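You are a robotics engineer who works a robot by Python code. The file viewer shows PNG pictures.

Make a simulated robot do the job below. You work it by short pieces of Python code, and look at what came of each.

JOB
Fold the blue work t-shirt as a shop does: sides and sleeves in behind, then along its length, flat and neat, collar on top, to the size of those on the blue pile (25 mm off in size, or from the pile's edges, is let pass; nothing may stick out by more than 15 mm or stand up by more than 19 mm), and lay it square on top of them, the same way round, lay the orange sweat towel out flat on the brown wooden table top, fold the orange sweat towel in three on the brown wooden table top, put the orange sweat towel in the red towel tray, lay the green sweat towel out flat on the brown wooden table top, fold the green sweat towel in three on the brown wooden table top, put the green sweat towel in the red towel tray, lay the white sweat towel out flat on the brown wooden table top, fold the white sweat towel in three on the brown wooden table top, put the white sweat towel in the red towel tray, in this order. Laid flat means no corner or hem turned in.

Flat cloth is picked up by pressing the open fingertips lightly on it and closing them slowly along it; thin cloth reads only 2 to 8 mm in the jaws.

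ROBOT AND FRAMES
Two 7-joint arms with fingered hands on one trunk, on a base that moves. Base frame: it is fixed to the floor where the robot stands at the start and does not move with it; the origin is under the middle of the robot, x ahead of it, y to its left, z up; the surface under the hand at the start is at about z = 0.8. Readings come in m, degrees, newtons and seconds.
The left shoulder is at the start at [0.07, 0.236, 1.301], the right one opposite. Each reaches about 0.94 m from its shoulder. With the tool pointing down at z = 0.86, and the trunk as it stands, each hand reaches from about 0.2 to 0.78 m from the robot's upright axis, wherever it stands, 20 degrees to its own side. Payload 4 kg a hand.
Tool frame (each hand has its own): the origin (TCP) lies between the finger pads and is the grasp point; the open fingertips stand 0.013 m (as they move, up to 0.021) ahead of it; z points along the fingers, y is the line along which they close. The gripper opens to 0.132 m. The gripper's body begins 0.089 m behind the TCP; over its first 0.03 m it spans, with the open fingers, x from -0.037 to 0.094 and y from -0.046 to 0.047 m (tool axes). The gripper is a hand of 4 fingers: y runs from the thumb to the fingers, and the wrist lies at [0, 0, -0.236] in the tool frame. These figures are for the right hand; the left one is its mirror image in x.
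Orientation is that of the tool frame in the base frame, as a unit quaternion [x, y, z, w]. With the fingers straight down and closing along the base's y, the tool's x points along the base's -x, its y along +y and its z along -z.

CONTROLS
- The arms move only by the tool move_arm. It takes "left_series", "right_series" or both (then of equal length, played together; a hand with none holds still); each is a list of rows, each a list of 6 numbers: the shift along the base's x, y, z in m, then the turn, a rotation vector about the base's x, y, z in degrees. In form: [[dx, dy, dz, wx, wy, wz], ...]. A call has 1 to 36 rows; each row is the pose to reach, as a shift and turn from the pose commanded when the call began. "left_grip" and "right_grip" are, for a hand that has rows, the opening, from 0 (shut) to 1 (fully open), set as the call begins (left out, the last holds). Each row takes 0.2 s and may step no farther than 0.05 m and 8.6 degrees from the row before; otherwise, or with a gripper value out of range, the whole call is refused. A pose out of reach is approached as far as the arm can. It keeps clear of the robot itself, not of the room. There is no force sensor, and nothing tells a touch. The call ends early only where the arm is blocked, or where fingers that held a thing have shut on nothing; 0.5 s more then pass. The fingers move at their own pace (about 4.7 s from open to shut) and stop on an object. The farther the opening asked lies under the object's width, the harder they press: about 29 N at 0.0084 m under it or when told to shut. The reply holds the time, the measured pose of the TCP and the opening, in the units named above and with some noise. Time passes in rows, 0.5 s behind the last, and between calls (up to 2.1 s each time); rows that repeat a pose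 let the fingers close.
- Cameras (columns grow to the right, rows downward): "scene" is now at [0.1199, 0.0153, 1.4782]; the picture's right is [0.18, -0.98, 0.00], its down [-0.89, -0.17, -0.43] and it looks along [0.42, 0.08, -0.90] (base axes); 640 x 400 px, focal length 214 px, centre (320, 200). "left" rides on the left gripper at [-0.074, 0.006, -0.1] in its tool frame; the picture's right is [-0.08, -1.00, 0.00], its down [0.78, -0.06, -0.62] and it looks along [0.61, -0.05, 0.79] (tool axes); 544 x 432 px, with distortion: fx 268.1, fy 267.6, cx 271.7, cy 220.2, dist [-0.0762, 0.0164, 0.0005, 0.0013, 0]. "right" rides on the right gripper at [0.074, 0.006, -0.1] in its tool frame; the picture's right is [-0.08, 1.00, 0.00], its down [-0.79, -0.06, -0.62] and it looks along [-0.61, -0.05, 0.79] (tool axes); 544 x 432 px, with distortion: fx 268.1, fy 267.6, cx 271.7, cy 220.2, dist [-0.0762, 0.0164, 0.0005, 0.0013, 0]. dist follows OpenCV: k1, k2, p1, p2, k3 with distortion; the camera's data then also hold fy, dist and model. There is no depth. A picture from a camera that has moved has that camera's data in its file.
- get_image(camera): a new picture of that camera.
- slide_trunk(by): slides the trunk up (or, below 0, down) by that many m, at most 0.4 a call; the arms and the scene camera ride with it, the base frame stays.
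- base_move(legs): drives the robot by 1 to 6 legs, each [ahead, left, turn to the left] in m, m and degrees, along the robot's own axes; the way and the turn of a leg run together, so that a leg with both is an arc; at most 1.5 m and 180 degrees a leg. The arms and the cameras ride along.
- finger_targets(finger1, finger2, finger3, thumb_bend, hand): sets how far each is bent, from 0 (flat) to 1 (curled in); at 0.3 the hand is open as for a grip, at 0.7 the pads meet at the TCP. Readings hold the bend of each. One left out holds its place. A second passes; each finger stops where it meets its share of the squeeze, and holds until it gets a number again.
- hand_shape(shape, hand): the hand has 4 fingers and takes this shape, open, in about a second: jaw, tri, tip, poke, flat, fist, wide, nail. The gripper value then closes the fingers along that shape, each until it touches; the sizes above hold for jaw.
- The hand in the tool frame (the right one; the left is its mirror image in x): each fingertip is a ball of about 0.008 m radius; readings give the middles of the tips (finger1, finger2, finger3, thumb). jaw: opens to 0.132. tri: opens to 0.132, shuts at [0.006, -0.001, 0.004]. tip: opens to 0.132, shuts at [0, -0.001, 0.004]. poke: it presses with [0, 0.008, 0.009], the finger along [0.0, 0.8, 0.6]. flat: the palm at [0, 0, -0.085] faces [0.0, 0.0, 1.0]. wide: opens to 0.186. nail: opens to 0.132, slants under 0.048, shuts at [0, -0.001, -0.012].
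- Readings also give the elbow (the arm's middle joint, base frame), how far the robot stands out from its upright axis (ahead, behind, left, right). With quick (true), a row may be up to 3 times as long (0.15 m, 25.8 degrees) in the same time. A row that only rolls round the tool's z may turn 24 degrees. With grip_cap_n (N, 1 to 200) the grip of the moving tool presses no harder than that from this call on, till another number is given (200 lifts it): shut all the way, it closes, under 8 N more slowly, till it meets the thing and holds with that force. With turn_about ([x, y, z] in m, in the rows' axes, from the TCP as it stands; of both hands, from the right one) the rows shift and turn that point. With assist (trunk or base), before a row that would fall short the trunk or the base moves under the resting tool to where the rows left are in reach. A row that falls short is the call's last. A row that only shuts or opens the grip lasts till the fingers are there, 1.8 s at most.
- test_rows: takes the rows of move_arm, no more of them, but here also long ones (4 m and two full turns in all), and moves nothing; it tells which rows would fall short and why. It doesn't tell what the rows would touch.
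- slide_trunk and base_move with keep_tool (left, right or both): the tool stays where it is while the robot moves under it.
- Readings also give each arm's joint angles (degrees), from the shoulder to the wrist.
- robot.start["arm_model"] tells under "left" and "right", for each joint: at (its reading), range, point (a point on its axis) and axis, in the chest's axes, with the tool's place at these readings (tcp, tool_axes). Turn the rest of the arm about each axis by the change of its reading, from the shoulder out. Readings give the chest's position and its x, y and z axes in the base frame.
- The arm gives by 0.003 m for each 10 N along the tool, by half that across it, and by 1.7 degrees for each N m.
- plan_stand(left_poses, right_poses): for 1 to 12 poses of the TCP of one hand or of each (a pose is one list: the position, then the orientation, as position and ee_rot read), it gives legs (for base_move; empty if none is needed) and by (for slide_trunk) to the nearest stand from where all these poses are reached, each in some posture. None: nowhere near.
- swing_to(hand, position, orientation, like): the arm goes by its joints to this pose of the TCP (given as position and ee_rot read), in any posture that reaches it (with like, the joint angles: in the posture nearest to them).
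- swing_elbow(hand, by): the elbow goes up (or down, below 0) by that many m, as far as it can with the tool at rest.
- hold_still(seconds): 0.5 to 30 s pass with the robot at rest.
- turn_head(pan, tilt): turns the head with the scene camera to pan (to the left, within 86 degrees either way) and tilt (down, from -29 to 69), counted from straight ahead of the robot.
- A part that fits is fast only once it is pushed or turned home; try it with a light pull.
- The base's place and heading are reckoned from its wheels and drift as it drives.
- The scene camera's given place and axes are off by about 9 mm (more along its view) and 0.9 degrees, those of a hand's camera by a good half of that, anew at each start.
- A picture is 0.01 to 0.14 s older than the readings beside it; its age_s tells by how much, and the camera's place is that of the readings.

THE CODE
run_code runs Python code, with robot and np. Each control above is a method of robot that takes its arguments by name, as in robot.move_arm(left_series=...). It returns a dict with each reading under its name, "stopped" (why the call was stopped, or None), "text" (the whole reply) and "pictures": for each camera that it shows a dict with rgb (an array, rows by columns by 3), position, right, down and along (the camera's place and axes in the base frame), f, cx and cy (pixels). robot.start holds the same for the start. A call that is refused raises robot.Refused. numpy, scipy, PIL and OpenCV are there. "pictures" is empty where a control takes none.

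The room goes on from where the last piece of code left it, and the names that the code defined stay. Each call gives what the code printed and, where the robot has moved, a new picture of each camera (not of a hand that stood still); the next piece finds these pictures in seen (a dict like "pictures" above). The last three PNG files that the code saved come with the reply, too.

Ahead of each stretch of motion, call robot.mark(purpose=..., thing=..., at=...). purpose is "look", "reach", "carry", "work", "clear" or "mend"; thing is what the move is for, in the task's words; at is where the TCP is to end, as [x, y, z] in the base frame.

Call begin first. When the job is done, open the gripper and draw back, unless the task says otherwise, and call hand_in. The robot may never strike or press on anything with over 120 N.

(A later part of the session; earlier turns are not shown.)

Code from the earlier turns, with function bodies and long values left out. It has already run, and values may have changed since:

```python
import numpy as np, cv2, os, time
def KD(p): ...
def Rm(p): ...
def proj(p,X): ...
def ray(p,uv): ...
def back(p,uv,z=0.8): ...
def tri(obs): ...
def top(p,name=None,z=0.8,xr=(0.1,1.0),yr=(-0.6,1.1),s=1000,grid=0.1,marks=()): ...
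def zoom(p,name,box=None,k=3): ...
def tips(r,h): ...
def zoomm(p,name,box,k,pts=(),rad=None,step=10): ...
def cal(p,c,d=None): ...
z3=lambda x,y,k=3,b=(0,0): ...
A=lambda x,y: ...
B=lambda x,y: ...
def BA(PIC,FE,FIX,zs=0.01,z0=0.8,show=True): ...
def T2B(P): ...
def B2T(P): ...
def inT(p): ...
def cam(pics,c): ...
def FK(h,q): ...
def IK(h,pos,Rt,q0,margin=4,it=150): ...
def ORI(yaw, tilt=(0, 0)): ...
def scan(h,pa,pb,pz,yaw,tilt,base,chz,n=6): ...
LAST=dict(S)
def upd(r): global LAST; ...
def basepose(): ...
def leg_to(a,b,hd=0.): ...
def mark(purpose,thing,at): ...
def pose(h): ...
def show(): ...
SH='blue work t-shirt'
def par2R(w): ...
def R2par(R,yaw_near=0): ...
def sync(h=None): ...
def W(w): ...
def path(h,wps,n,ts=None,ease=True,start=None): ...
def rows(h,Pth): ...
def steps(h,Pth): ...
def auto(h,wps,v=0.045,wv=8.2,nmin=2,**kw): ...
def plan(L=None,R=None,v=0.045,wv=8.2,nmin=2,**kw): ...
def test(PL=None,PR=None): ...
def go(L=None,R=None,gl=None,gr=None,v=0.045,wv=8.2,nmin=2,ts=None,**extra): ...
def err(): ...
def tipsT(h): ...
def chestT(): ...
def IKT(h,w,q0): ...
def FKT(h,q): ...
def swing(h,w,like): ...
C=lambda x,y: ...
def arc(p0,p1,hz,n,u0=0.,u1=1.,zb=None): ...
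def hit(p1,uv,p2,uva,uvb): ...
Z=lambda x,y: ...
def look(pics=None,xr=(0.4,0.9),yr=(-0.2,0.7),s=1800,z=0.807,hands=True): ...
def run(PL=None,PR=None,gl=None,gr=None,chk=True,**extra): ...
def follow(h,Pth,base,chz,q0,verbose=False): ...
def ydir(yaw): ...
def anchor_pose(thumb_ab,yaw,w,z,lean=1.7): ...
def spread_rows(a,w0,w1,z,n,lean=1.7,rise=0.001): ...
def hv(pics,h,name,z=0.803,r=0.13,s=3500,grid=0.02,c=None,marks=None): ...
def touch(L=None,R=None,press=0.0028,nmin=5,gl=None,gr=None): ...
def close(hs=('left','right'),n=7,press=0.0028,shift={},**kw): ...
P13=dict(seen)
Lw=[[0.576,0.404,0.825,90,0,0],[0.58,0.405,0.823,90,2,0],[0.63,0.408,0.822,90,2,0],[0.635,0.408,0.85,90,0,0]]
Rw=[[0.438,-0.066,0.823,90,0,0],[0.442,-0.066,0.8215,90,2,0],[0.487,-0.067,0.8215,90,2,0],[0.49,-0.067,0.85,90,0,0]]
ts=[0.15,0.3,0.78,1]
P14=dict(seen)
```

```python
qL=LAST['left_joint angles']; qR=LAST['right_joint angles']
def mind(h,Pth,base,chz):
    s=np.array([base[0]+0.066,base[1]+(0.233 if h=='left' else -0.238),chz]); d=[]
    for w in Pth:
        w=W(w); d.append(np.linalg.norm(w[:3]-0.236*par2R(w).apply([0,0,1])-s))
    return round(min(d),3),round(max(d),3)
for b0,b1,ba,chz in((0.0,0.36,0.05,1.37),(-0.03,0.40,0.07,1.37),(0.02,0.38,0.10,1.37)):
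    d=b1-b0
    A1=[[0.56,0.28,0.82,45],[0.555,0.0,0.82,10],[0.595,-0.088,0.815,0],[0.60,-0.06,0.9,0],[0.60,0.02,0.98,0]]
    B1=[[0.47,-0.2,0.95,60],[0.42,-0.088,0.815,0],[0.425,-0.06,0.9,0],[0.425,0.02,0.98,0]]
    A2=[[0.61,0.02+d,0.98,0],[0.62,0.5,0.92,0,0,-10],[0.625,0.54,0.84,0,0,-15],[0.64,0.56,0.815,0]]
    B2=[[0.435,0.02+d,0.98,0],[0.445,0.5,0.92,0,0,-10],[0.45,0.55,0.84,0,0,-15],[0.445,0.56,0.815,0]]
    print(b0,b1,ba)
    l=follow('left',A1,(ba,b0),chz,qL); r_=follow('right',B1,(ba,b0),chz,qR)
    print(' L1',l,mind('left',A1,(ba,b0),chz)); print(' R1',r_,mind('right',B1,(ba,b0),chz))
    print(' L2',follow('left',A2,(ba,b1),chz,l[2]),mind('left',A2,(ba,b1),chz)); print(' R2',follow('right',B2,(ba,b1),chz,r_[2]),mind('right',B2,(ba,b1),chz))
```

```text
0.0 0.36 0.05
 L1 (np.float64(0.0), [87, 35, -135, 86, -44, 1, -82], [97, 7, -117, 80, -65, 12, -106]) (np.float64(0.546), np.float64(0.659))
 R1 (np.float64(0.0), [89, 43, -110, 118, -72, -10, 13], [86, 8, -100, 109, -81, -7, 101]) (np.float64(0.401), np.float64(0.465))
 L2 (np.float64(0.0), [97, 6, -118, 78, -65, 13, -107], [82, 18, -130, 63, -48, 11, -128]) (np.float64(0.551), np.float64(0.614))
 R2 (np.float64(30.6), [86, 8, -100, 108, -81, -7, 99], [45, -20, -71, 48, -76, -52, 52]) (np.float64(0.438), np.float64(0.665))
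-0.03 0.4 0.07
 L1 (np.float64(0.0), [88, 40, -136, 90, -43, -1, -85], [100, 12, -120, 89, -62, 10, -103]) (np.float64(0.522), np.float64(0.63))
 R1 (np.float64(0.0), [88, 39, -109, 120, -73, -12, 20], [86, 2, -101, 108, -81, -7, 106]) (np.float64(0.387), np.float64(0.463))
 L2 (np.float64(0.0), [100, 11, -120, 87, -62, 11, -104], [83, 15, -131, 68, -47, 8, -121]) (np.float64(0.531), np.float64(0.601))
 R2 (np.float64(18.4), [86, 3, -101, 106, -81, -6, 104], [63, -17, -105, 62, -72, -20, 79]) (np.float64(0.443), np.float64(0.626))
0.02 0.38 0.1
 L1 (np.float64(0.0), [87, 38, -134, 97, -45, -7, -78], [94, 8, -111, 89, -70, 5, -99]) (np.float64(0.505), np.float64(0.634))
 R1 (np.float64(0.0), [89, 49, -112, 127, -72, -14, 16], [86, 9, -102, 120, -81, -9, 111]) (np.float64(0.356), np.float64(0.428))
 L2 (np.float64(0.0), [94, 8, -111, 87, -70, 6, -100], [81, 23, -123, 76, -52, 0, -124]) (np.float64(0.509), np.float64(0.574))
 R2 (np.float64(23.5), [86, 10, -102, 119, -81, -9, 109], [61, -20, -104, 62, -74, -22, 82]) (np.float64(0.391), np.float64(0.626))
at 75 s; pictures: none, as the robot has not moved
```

```python
for b0,b1,ba,chz in((0.03,0.46,0.07,1.37),(0.04,0.48,0.08,1.37)):
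  for tl in(0,-12):
    d=b1-b0
    A1=[[0.56,0.28,0.82,45],[0.555,0.0,0.82,10],[0.595,-0.088,0.815,0],[0.60,-0.06,0.9,0],[0.60,0.02,1.01,0]]
    B1=[[0.47,-0.2,0.95,60],[0.42,-0.088,0.815,0],[0.425,-0.06,0.9,0],[0.425,0.02,1.01,0]]
    A2=[[0.61,0.02+d,1.01,0],[0.62,0.5,0.92,0,0,tl],[0.625,0.54,0.84,0,0,tl],[0.64,0.58,0.815,0]]
    B2=[[0.435,0.02+d,1.01,0],[0.445,0.5,0.92,0,0,tl],[0.45,0.55,0.84,0,0,tl],[0.445,0.58,0.815,0]]
    print(b0,b1,ba,tl)
    l=follow('left',A1,(ba,b0),chz,qL); r_=follow('right',B1,(ba,b0),chz,qR)
    print(' L1',l,mind('left',A1,(ba,b0),chz)); print(' R1',r_,mind('right',B1,(ba,b0),chz))
    print(' L2',follow('left',A2,(ba,b1),chz,l[2]),mind('left',A2,(ba,b1),chz)); print(' R2',follow('right',B2,(ba,b1),chz,r_[2]),mind('right',B2,(ba,b1),chz))
```

```text
0.03 0.46 0.07 0
 L1 (np.float64(58.0), [87, 34, -133, 91, -45, -3, -78], [71, -20, 15, 5, -81, -112, -169]) (np.float64(0.528), np.float64(0.66))
 R1 (np.float64(0.0), [89, 49, -111, 122, -72, -12, 11], [91, 12, -100, 119, -81, -4, 107]) (np.float64(0.381), np.float64(0.444))
 L2 (np.float64(51.1), [72, -20, 13, 5, -81, -111, -169], [41, 8, -32, 52, -81, -63, -169]) (np.float64(0.547), np.float64(0.607))
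 R2 (np.float64(0.0), [91, 13, -100, 118, -81, -4, 105], [71, -13, -116, 74, -65, -12, 88]) (np.float64(0.396), np.float64(0.57))
0.03 0.46 0.07 -12
 L1 (np.float64(58.0), [87, 34, -133, 91, -45, -3, -78], [71, -20, 15, 5, -81, -112, -169]) (np.float64(0.528), np.float64(0.66))
 R1 (np.float64(0.0), [89, 49, -111, 122, -72, -12, 11], [91, 12, -100, 119, -81, -4, 107]) (np.float64(0.381), np.float64(0.444))
 L2 (np.float64(62.3), [72, -20, 13, 5, -81, -111, -169], [51, 14, -57, 53, -80, -42, -156]) (np.float64(0.547), np.float64(0.607))
 R2 (np.float64(0.0), [91, 13, -100, 118, -81, -4, 105], [73, -14, -119, 75, -62, -9, 90]) (np.float64(0.396), np.float64(0.575))
0.04 0.48 0.08 0
 L1 (np.float64(64.9), [87, 33, -133, 93, -45, -5, -77], [19, -20, -15, 92, -78, -112, -169]) (np.float64(0.52), np.float64(0.659))
 R1 (np.float64(0.0), [90, 52, -112, 124, -72, -12, 10], [91, 14, -100, 122, -81, -4, 108]) (np.float64(0.373), np.float64(0.435))
 L2 (np.float64(64.2), [22, -20, -14, 89, -78, -112, -169], [39, 5, -28, 54, -81, -69, -169]) (np.float64(0.543), np.float64(0.603))
 R2 (np.float64(0.0), [91, 14, -100, 121, -81, -4, 106], [71, -9, -115, 80, -65, -14, 90]) (np.float64(0.383), np.float64(0.553))
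0.04 0.48 0.08 -12
 L1 (np.float64(64.9), [87, 33, -133, 93, -45, -5, -77], [19, -20, -15, 92, -78, -112, -169]) (np.float64(0.52), np.float64(0.659))
 R1 (np.float64(0.0), [90, 52, -112, 124, -72, -12, 10], [91, 14, -100, 122, -81, -4, 108]) (np.float64(0.373), np.float64(0.435))
 L2 (np.float64(64.2), [22, -20, -14, 89, -78, -112, -169], [50, 12, -58, 55, -81, -43, -153]) (np.float64(0.543), np.float64(0.603))
 R2 (np.float64(0.0), [91, 14, -100, 121, -81, -4, 106], [74, -11, -119, 80, -62, -11, 92]) (np.float64(0.383), np.float64(0.556))
at 75 s; pictures: none, as the robot has not moved
```

```python
mark('reach',SH,[0.595,-0.088,0.815])
upd(robot.base_move(legs=[leg_to(0.08,-0.01,0)])); sync()
go([[0.565,0.275,0.86,50,0,0]],[[0.42,-0.13,0.93,20,0,0]],gl=0.003,gr=0.034)
show(); err()
```

```text
left [0.5653 0.2761 0.8595] y [-0.77  0.64  0.  ] z [-0. -0. -1.] w 0.0032 tip [86.7, 44.7, -122.9, 96.4, -55.1, -6.1, -79.3] elb [0.41 0.45 1.34]
right [ 0.4202 -0.1287  0.9303] y [-0.34  0.94 -0.  ] z [-0. -0. -1.] w 0.0339 tip [87.2, 28.6, -114.4, 126.7, -70.4, -16.9, 75.4] elb [ 0.46 -0.39  1.34]
base [ 0.0785 -0.0108 -0.0428] chest 1.3708 t 80.9
left meas-cmd mm [ 0.3  1.1 -0.5] deg [-0.   0.1  0.2] w 0.0032 bend [0.01, 0.7, 0.0, 0.69]
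right meas-cmd mm [0.2 1.3 0.3] deg [-0.1  0.2  0. ] w 0.0339 bend [0.02, 0.6, 0.01, 0.6]
at 81 s; pictures: scene, right, left
```

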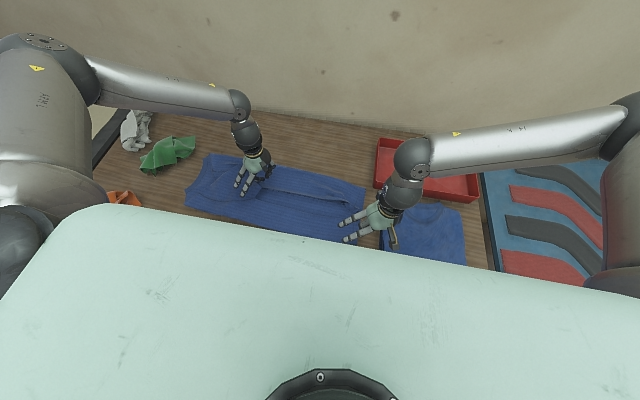

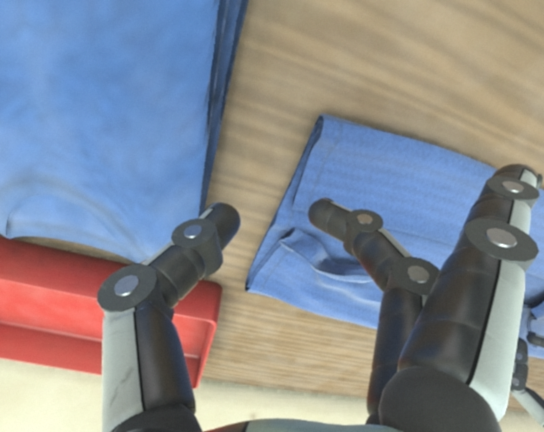

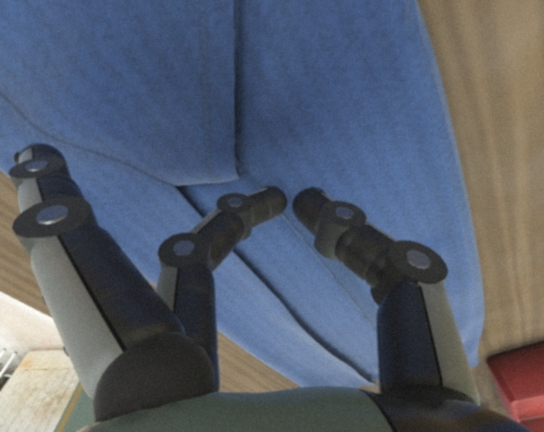

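```python
P15=dict(seen); look(P15,xr=(0.3,0.8),yr=(-0.5,0.7),s=1400)
top(cam(P15,'left'),'b.png',z=0.807,xr=(0.40,0.72),yr=(-0.05,0.42),s=2800,grid=0.02)
top(cam(P15,'right'),'c.png',z=0.807,xr=(0.33,0.70),yr=(-0.25,0.17),s=3000,grid=0.02)
```

```text
at 81 s; pictures: a.png, b.png, c.png
```

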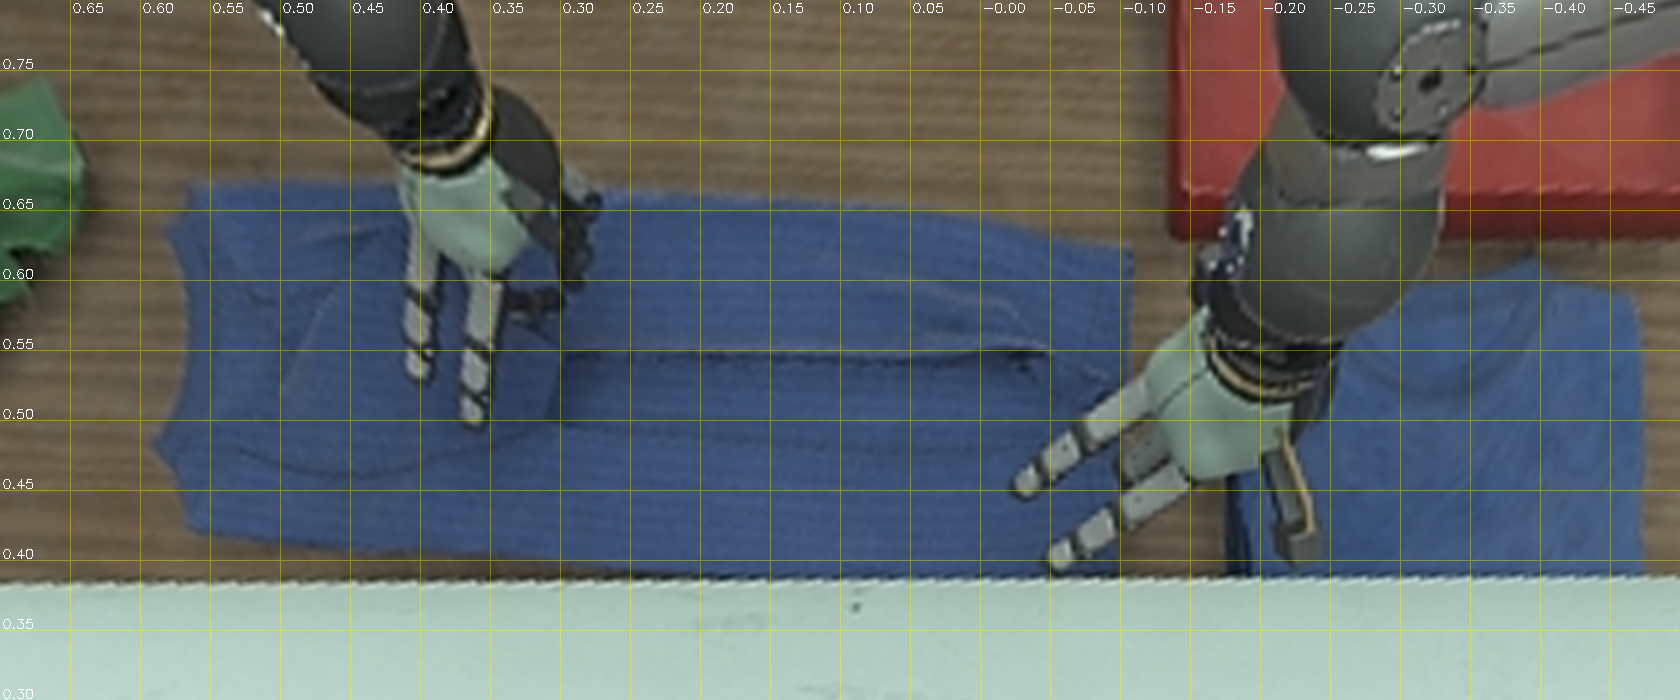

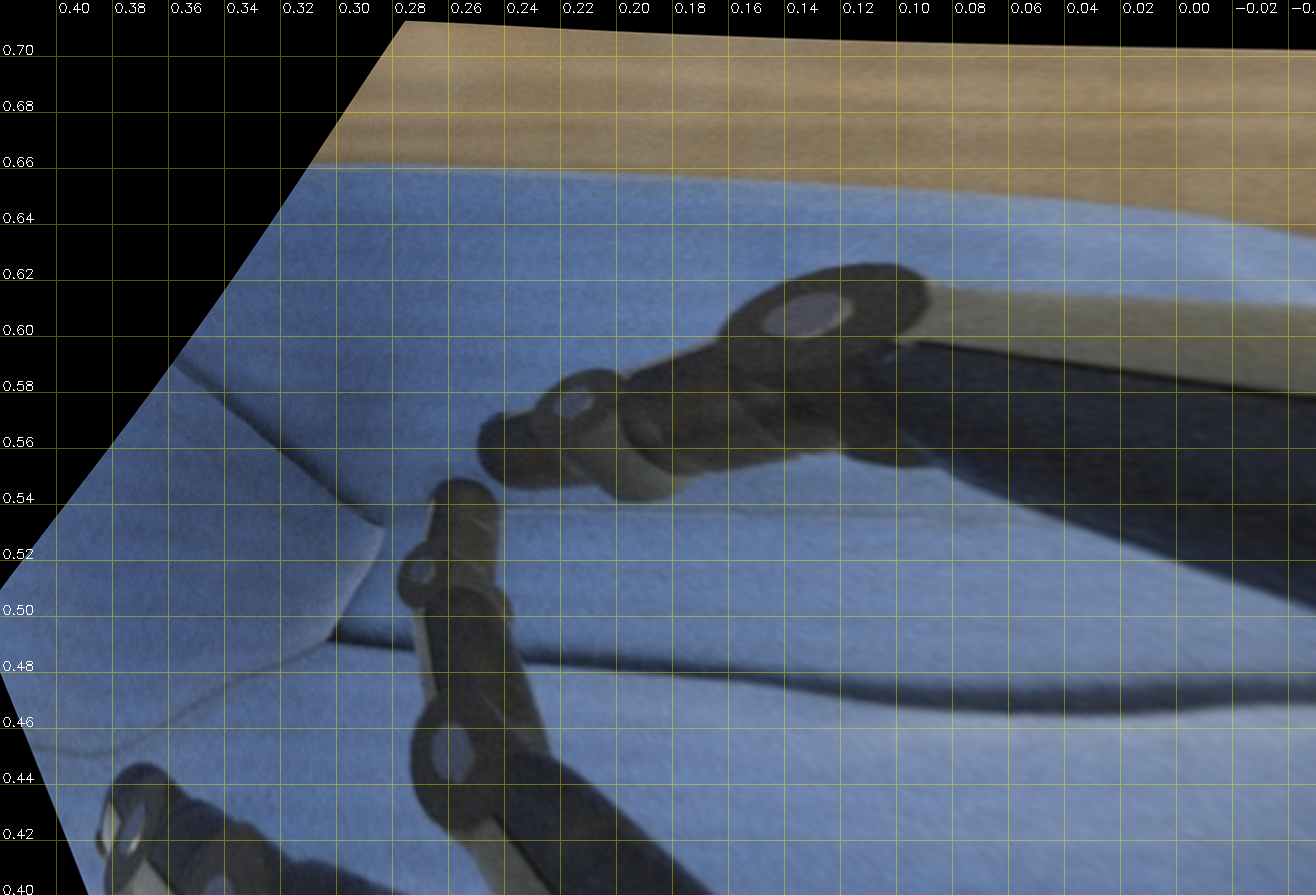

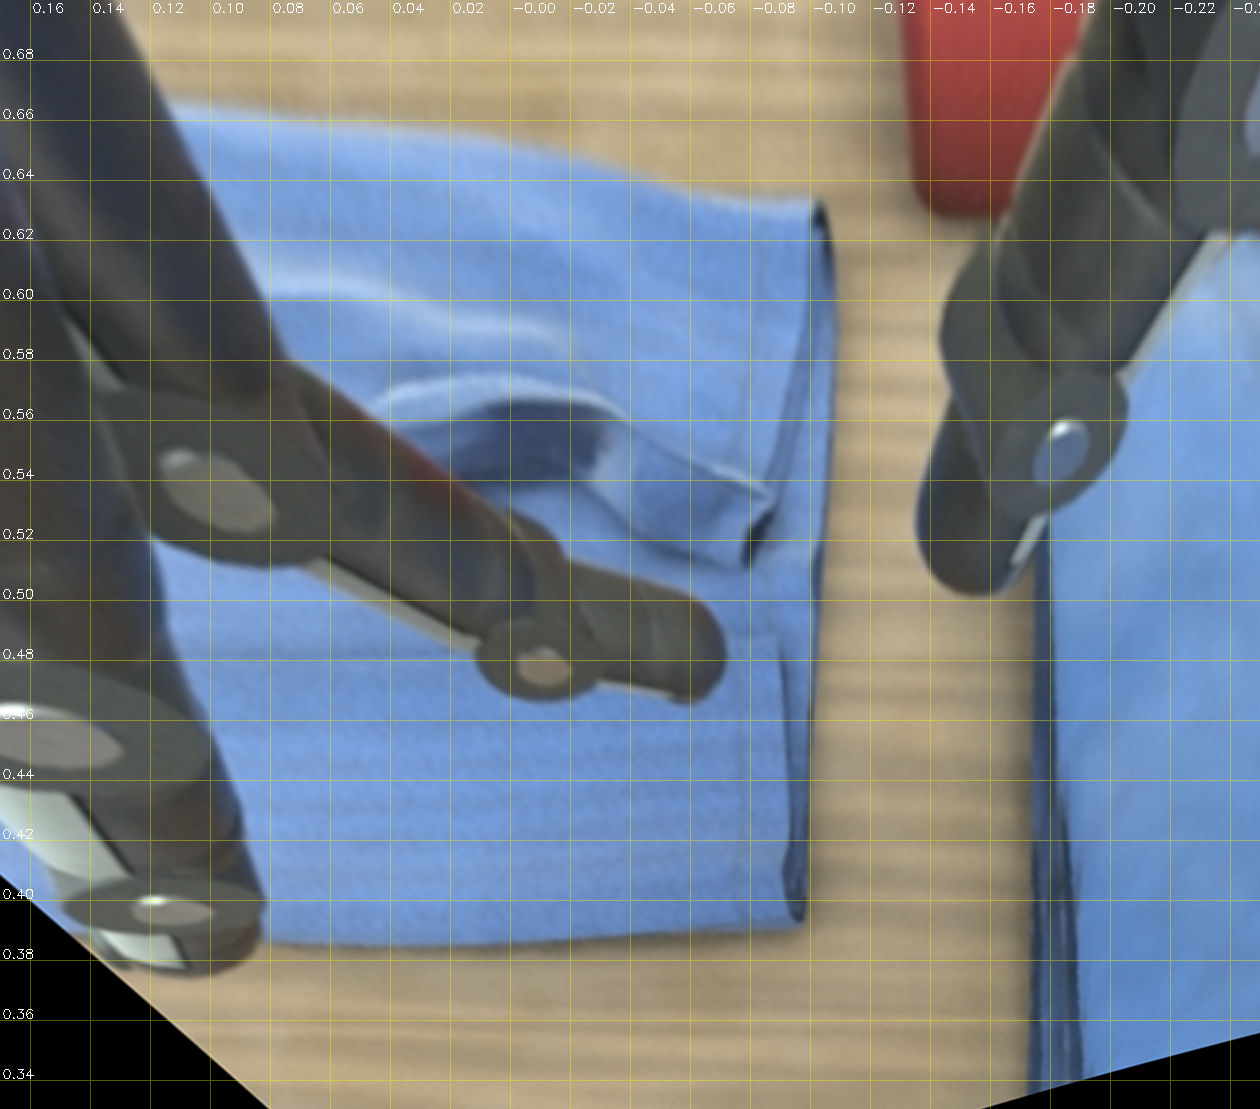

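```python
mark('work',SH,[0.545,-0.06,0.82])
Lw=[[0.558,0.265,0.821,45,0,0],[0.556,0.22,0.8185,40,0,0],[0.555,0.06,0.8185,15,0,0],[0.553,0.0,0.8185,10,0,0],[0.541,-0.055,0.8195,5,0,0],[0.56,-0.075,0.855,0,0,0],[0.596,-0.088,0.865,0,0,0]]
Rw=[[0.41,-0.125,0.925,18],[0.405,-0.12,0.92,15],[0.40,-0.11,0.91,8],[0.40,-0.105,0.90,5],[0.40,-0.10,0.89,0],[0.41,-0.09,0.875,0],[0.42,-0.083,0.865,0]]
ts=[0.12,0.22,0.52,0.64,0.77,0.89,1]
PL=path('left',Lw,26,ts=ts,ease=False); PR=path('right',Rw,26,ts=ts,ease=False); print(steps('left',PL))
run(PL[:20],PR[:20]); mark('reach',SH,[0.596,-0.088,0.815]); run(PL[20:],PR[20:],gl=0.034); err()
```

```text
(np.float64(0.021225399991894465), np.float64(3.715044849956087))
left meas-cmd mm [0.3 0.4 0.2] deg [0.2 0.3 0. ] w 0.0339 bend [0.01, 0.6, 0.0, 0.6]
right meas-cmd mm [0.7 0.7 0.4] deg [0.  0.3 0.3] w 0.0339 bend [0.02, 0.6, 0.01, 0.6]
at 88 s; pictures: scene, right, left
```

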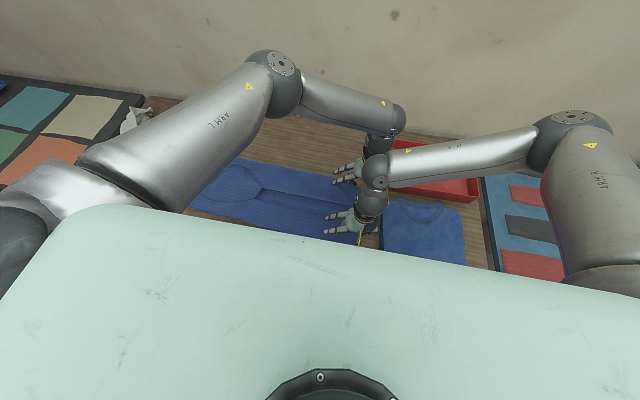

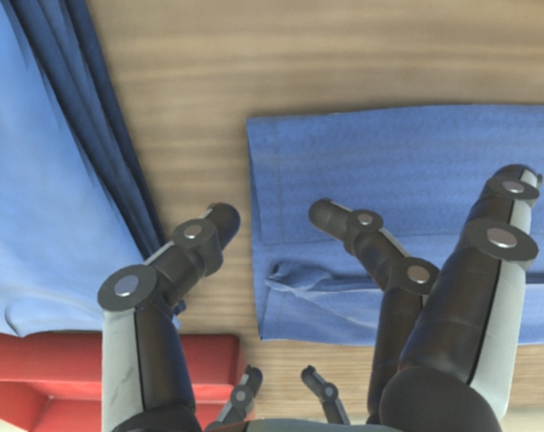

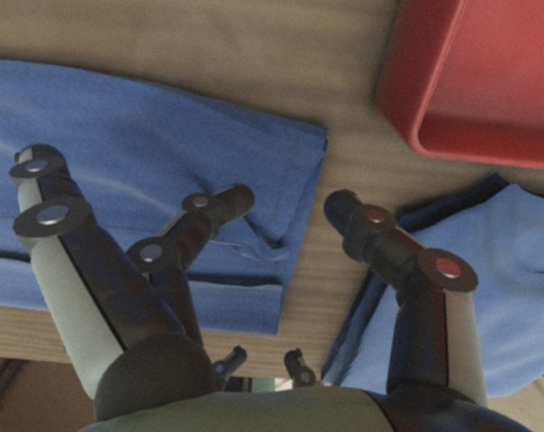

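```python
P16=dict(seen); hv(P16,'left','b.png',z=0.805,c=(0.55,-0.05)); hv(P16,'right','c.png',z=0.805,c=(0.48,-0.05)); look(P16,xr=(0.3,0.8))
```

```text
at 88 s; pictures: b.png, c.png, a.png
```

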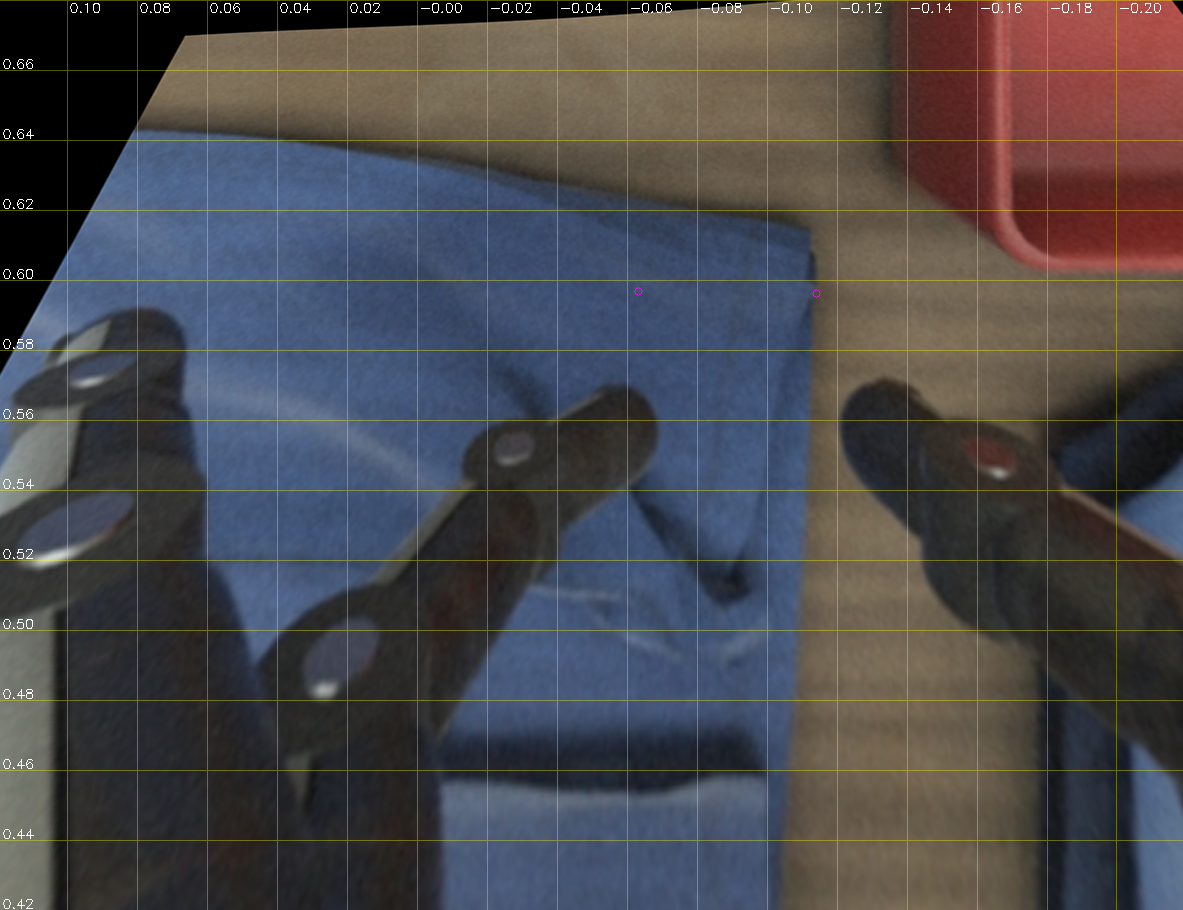

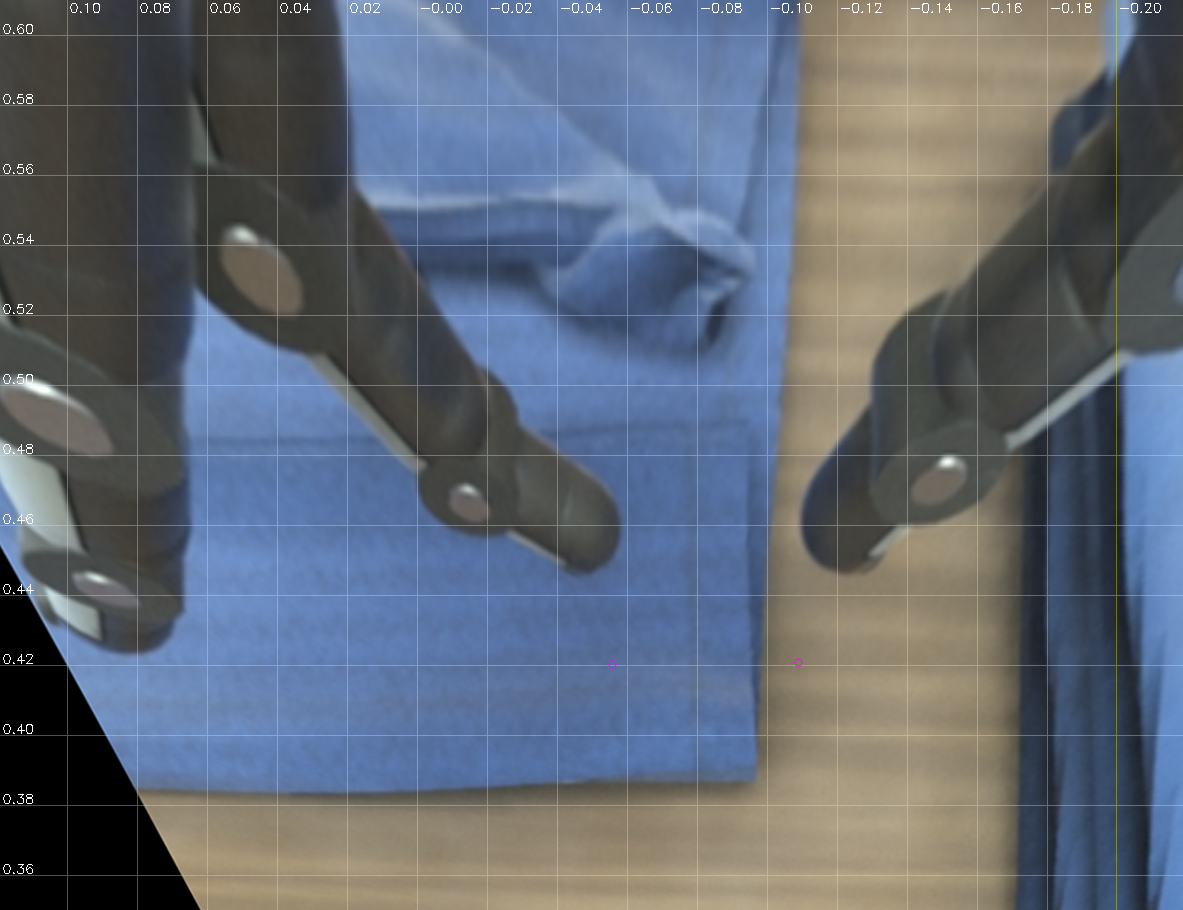

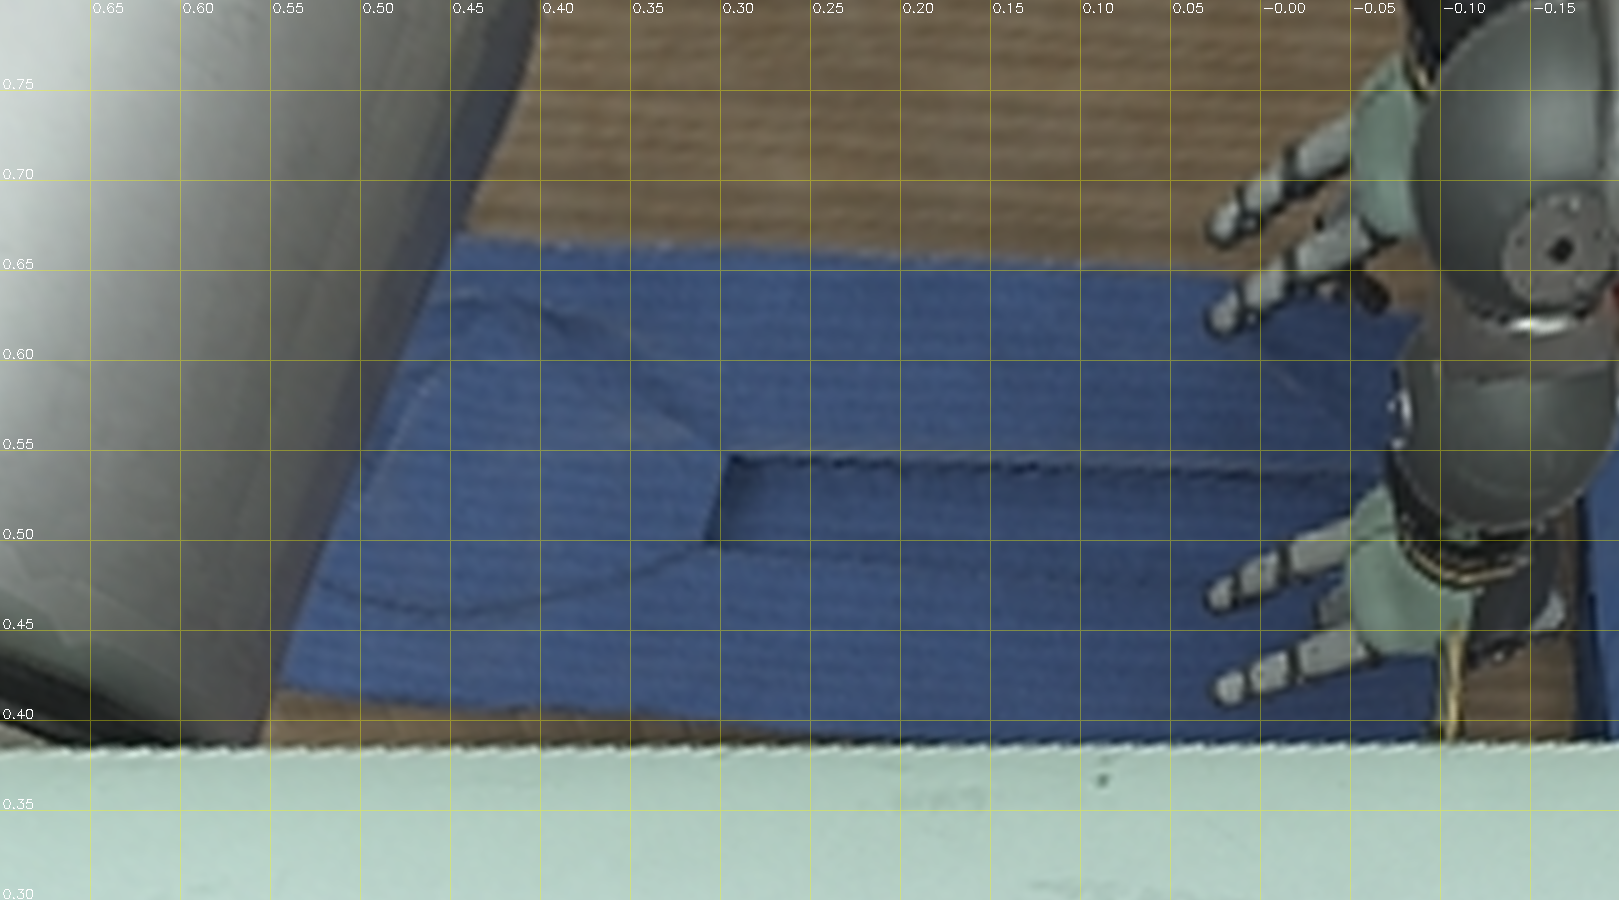

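```python
mark('mend',SH,[0.495,-0.078,0.82])
Lw=[[0.565,-0.074,0.835,0,0,0],[0.548,-0.074,0.8205,0,0,0],[0.492,-0.078,0.8185,0,0,0],[0.495,-0.078,0.85,0,0,0],[0.585,-0.09,0.86,0,0,0]]
Rw=[[0.39,-0.083,0.868,0,8,0],[0.37,-0.083,0.87,0,14,0],[0.36,-0.083,0.87,0,16,0],[0.36,-0.083,0.87,0,16,0],[0.417,-0.08,0.86,0,0,0]]
ts=[0.17,0.3,0.58,0.72,1]
PL=path('left',Lw,20,ts=ts,ease=False); PR=path('right',Rw,20,ts=ts,ease=False)
run(PL[:14],PR[:14],gl=0.008); mark('reach',SH,[0.585,-0.09,0.815]); run(PL[14:],PR[14:],gl=0.034); err()
```

```text
left meas-cmd mm [-0.1  1.3  0.2] deg [0.3 0.2 0. ] w 0.0329 bend [0.01, 0.6, 0.01, 0.6]
right meas-cmd mm [0.2 0.6 1. ] deg [ 0.  -0.   0.1] w 0.0339 bend [0.02, 0.6, 0.01, 0.6]
at 93 s; pictures: scene, right, left
```

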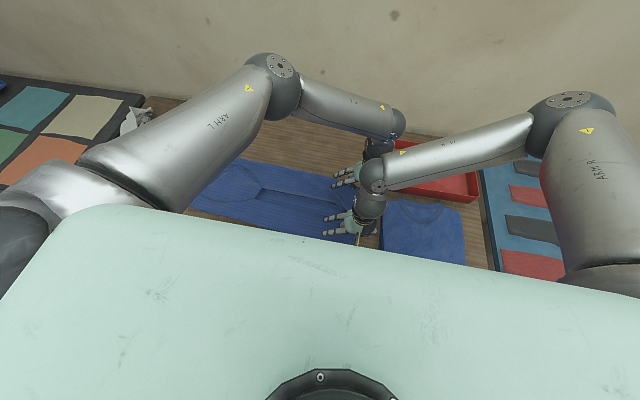

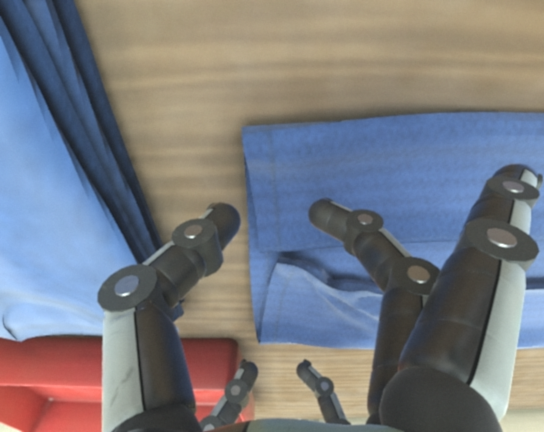

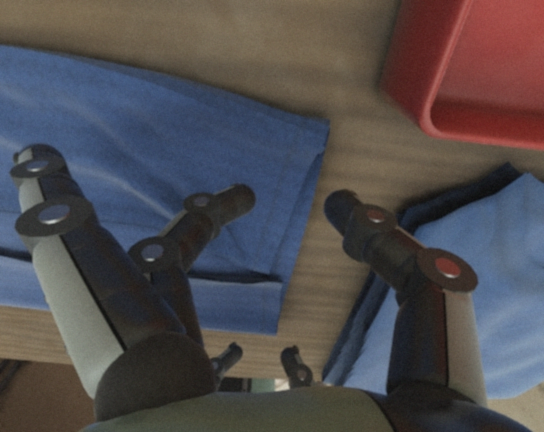

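```python
P17=dict(seen); hv(P17,'left','b.png',z=0.805,c=(0.55,-0.05)); hv(P17,'right','c.png',z=0.805,c=(0.48,-0.05))
```

```text
at 93 s; pictures: b.png, c.png
```

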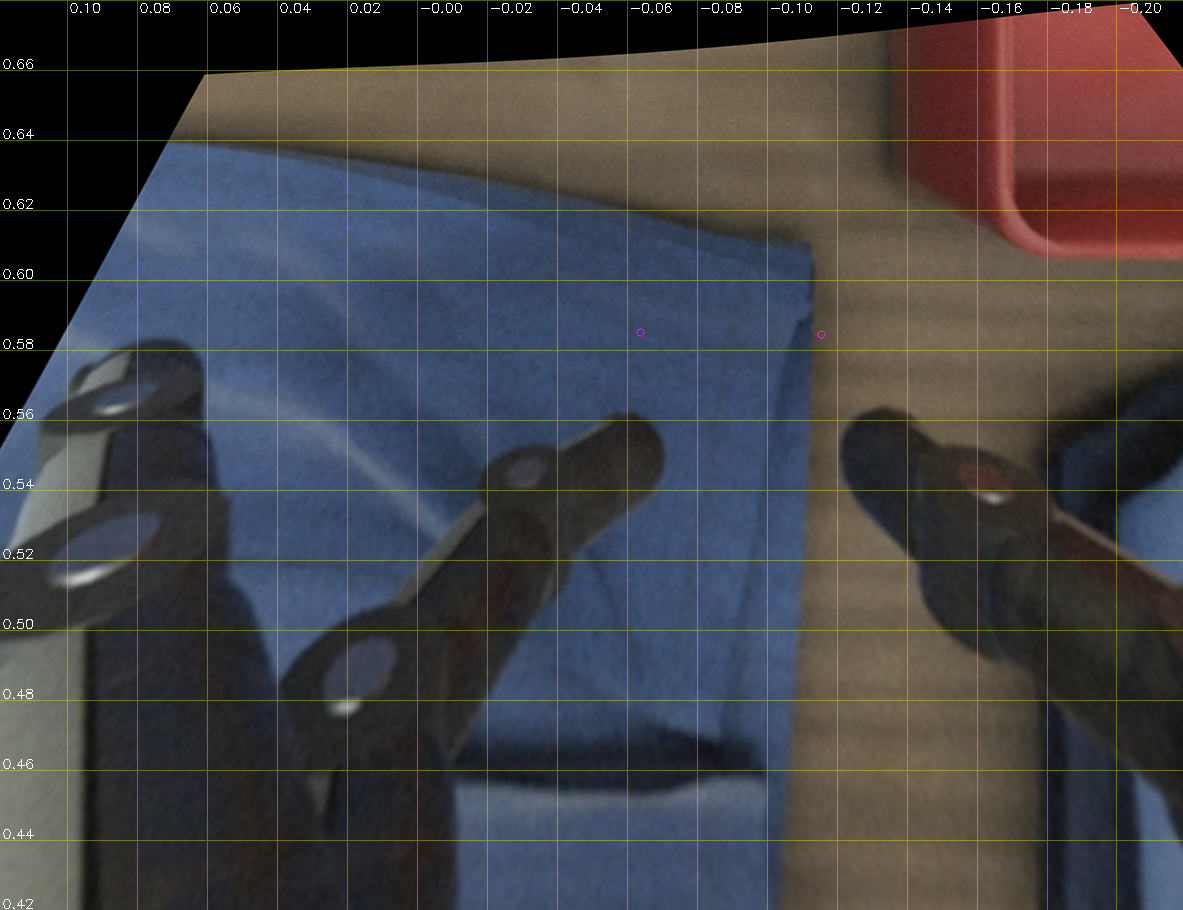

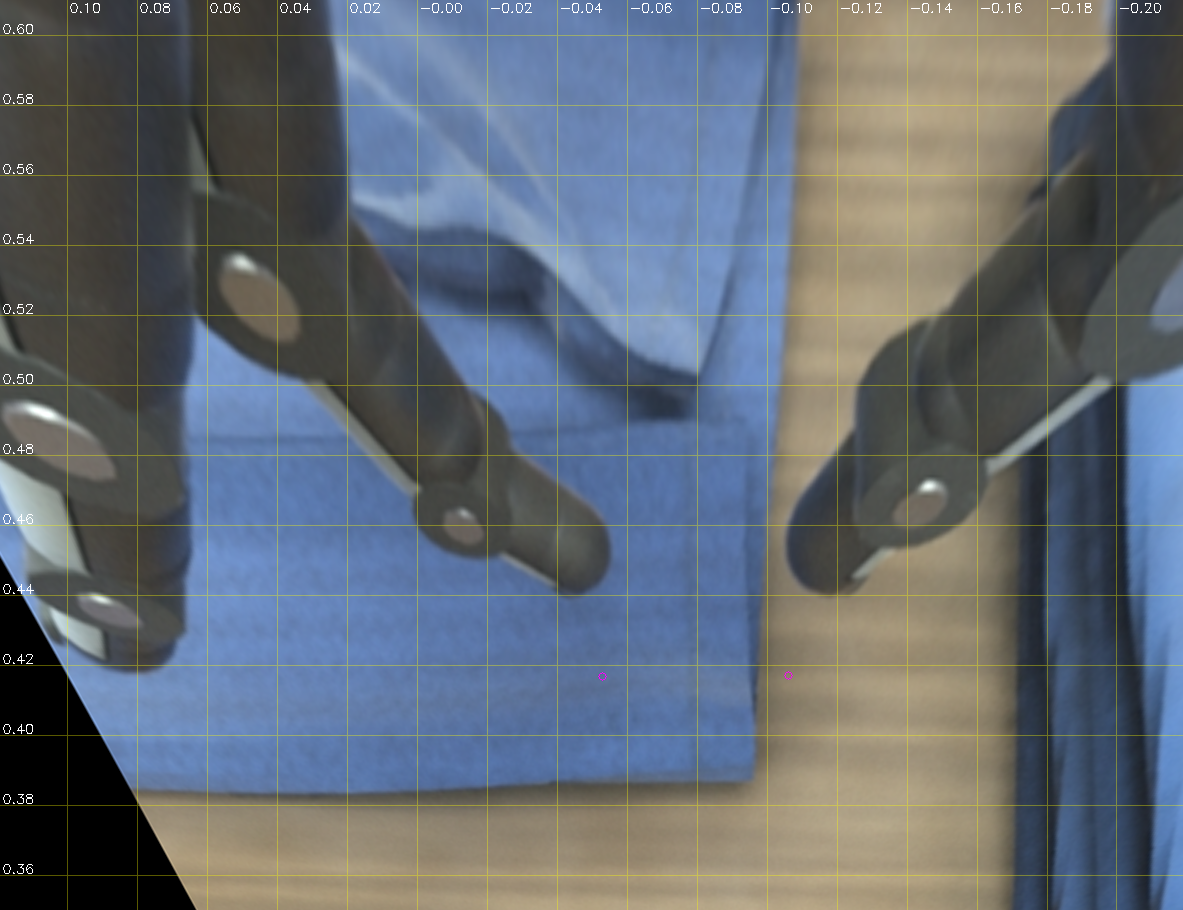

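```python
touch([[0.585,-0.093,0.84,0,0,3],[0.585,-0.093,0.8115,0,0,3]],[[0.417,-0.079,0.84,0,0,3],[0.417,-0.079,0.815,0,0,3]])
mark('work',SH,[0.62,0.54,0.84])
close(n=8); print(LAST['left_fingertips'],LAST['right_fingertips'])
go([[0.586,-0.085,0.86,0,0,3]],[[0.418,-0.071,0.86,0,0,3]],nmin=4); err()
```

```text
left z cmd 0.8115 give 1.0 mm
right z cmd 0.8150 give 2.2 mm
left z cmd 0.8092 give 3.1 mm
right z cmd 0.8150 give 2.2 mm
left meas-cmd mm [0.1 0.6 0.9] deg [ 0.3 -0.   0. ] w 0.008 bend [0.26, 0.66, 0.26, 0.7]
right meas-cmd mm [1.2 1.6 1.3] deg [ 0.1 -0.1  0.1] w 0.0095 bend [0.16, 0.65, 0.25, 0.7]
[[-0.023, 0.0797, 0.0033], [-0.0003, 0.0173, 0.0031], [0.0225, 0.0783, 0.0044], [0.0, -0.0025, 0.0028]] [[0.0234, 0.087, 0.0007], [0.0005, 0.0177, 0.002], [-0.0232, 0.0795, 0.0025], [-0.0005, -0.001, 0.0011]]
left meas-cmd mm [0.2 0.2 0.4] deg [0.1 0.1 0. ] w 0.008 bend [0.26, 0.66, 0.26, 0.7]
right meas-cmd mm [0.6 0.7 0.8] deg [-0.1  0.1  0.3] w 0.0095 bend [0.16, 0.65, 0.26, 0.7]
at 101 s; pictures: scene, right, left
```

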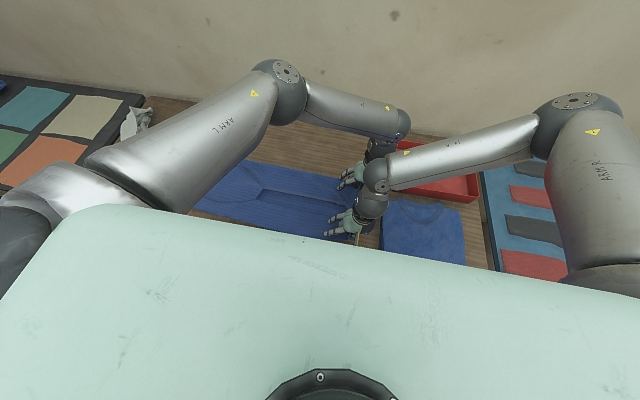

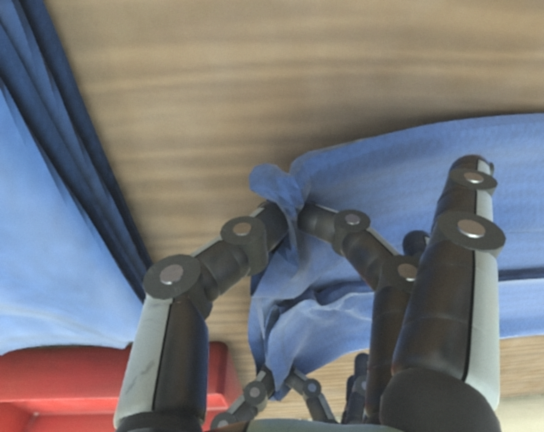

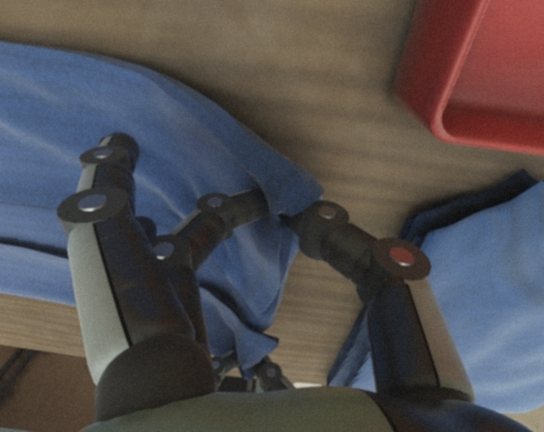

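```python
go([[0.588,-0.058,0.925,0,0,0],[0.591,0.0,0.99,0,0,0]],[[0.42,-0.046,0.925,0,0,0],[0.423,0.009,0.99,0,0,0]],nmin=7)
c=basepose(); upd(robot.base_move(legs=[leg_to(c[0]+0.024,c[1]+0.45,0)])); sync(); show()
```

```text
left [0.6164 0.4386 0.99  ] y [ 0.01  1.   -0.  ] z [ 0. -0. -1.] w 0.008 tip [97.4, 9.3, -112.4, 90.6, -68.6, 6.9, -98.8] elb [0.52 0.69 1.4 ]
right [0.4497 0.4498 0.9907] y [0.01 1.   0.  ] z [-0.  0. -1.] w 0.0095 tip [98.5, 3.6, -110.6, 117.5, -68.5, -1.5, 111.8] elb [0.52 0.2  1.41]
base [ 0.1033  0.43   -0.5428] chest 1.3702 t 106.8
at 107 s; pictures: scene, right, left
```

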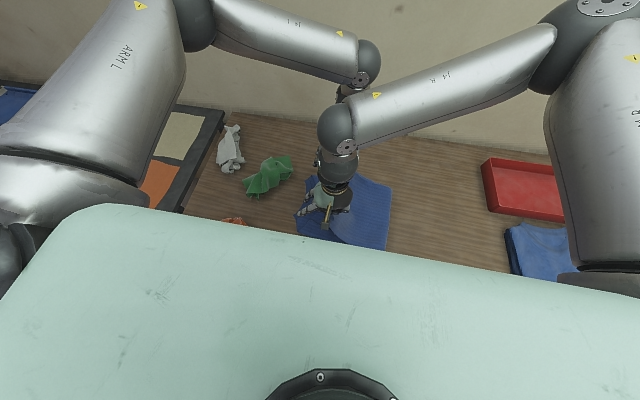

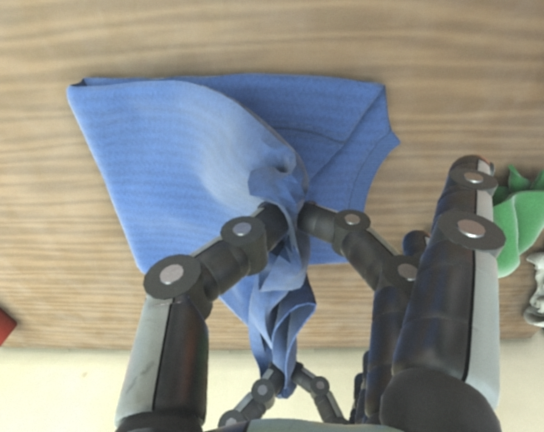

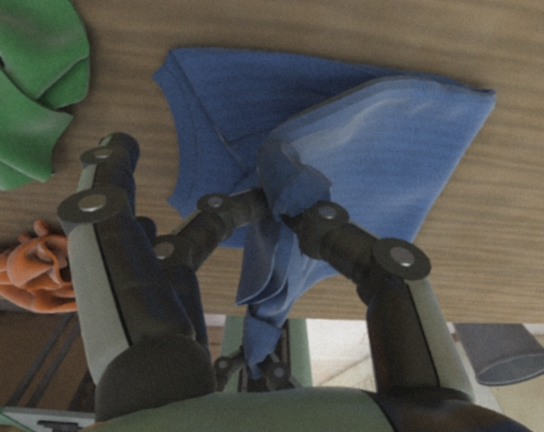

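```python
P18=dict(seen); look(P18,xr=(0.35,0.8),yr=(0.1,0.8),s=2000)
top(cam(P18,'left'),'b.png',z=0.806,xr=(0.36,0.72),yr=(0.15,0.68),s=2500,grid=0.02)
top(cam(P18,'right'),'c.png',z=0.806,xr=(0.36,0.72),yr=(0.15,0.68),s=2500,grid=0.02)
```

```text
at 107 s; pictures: a.png, b.png, c.png
```

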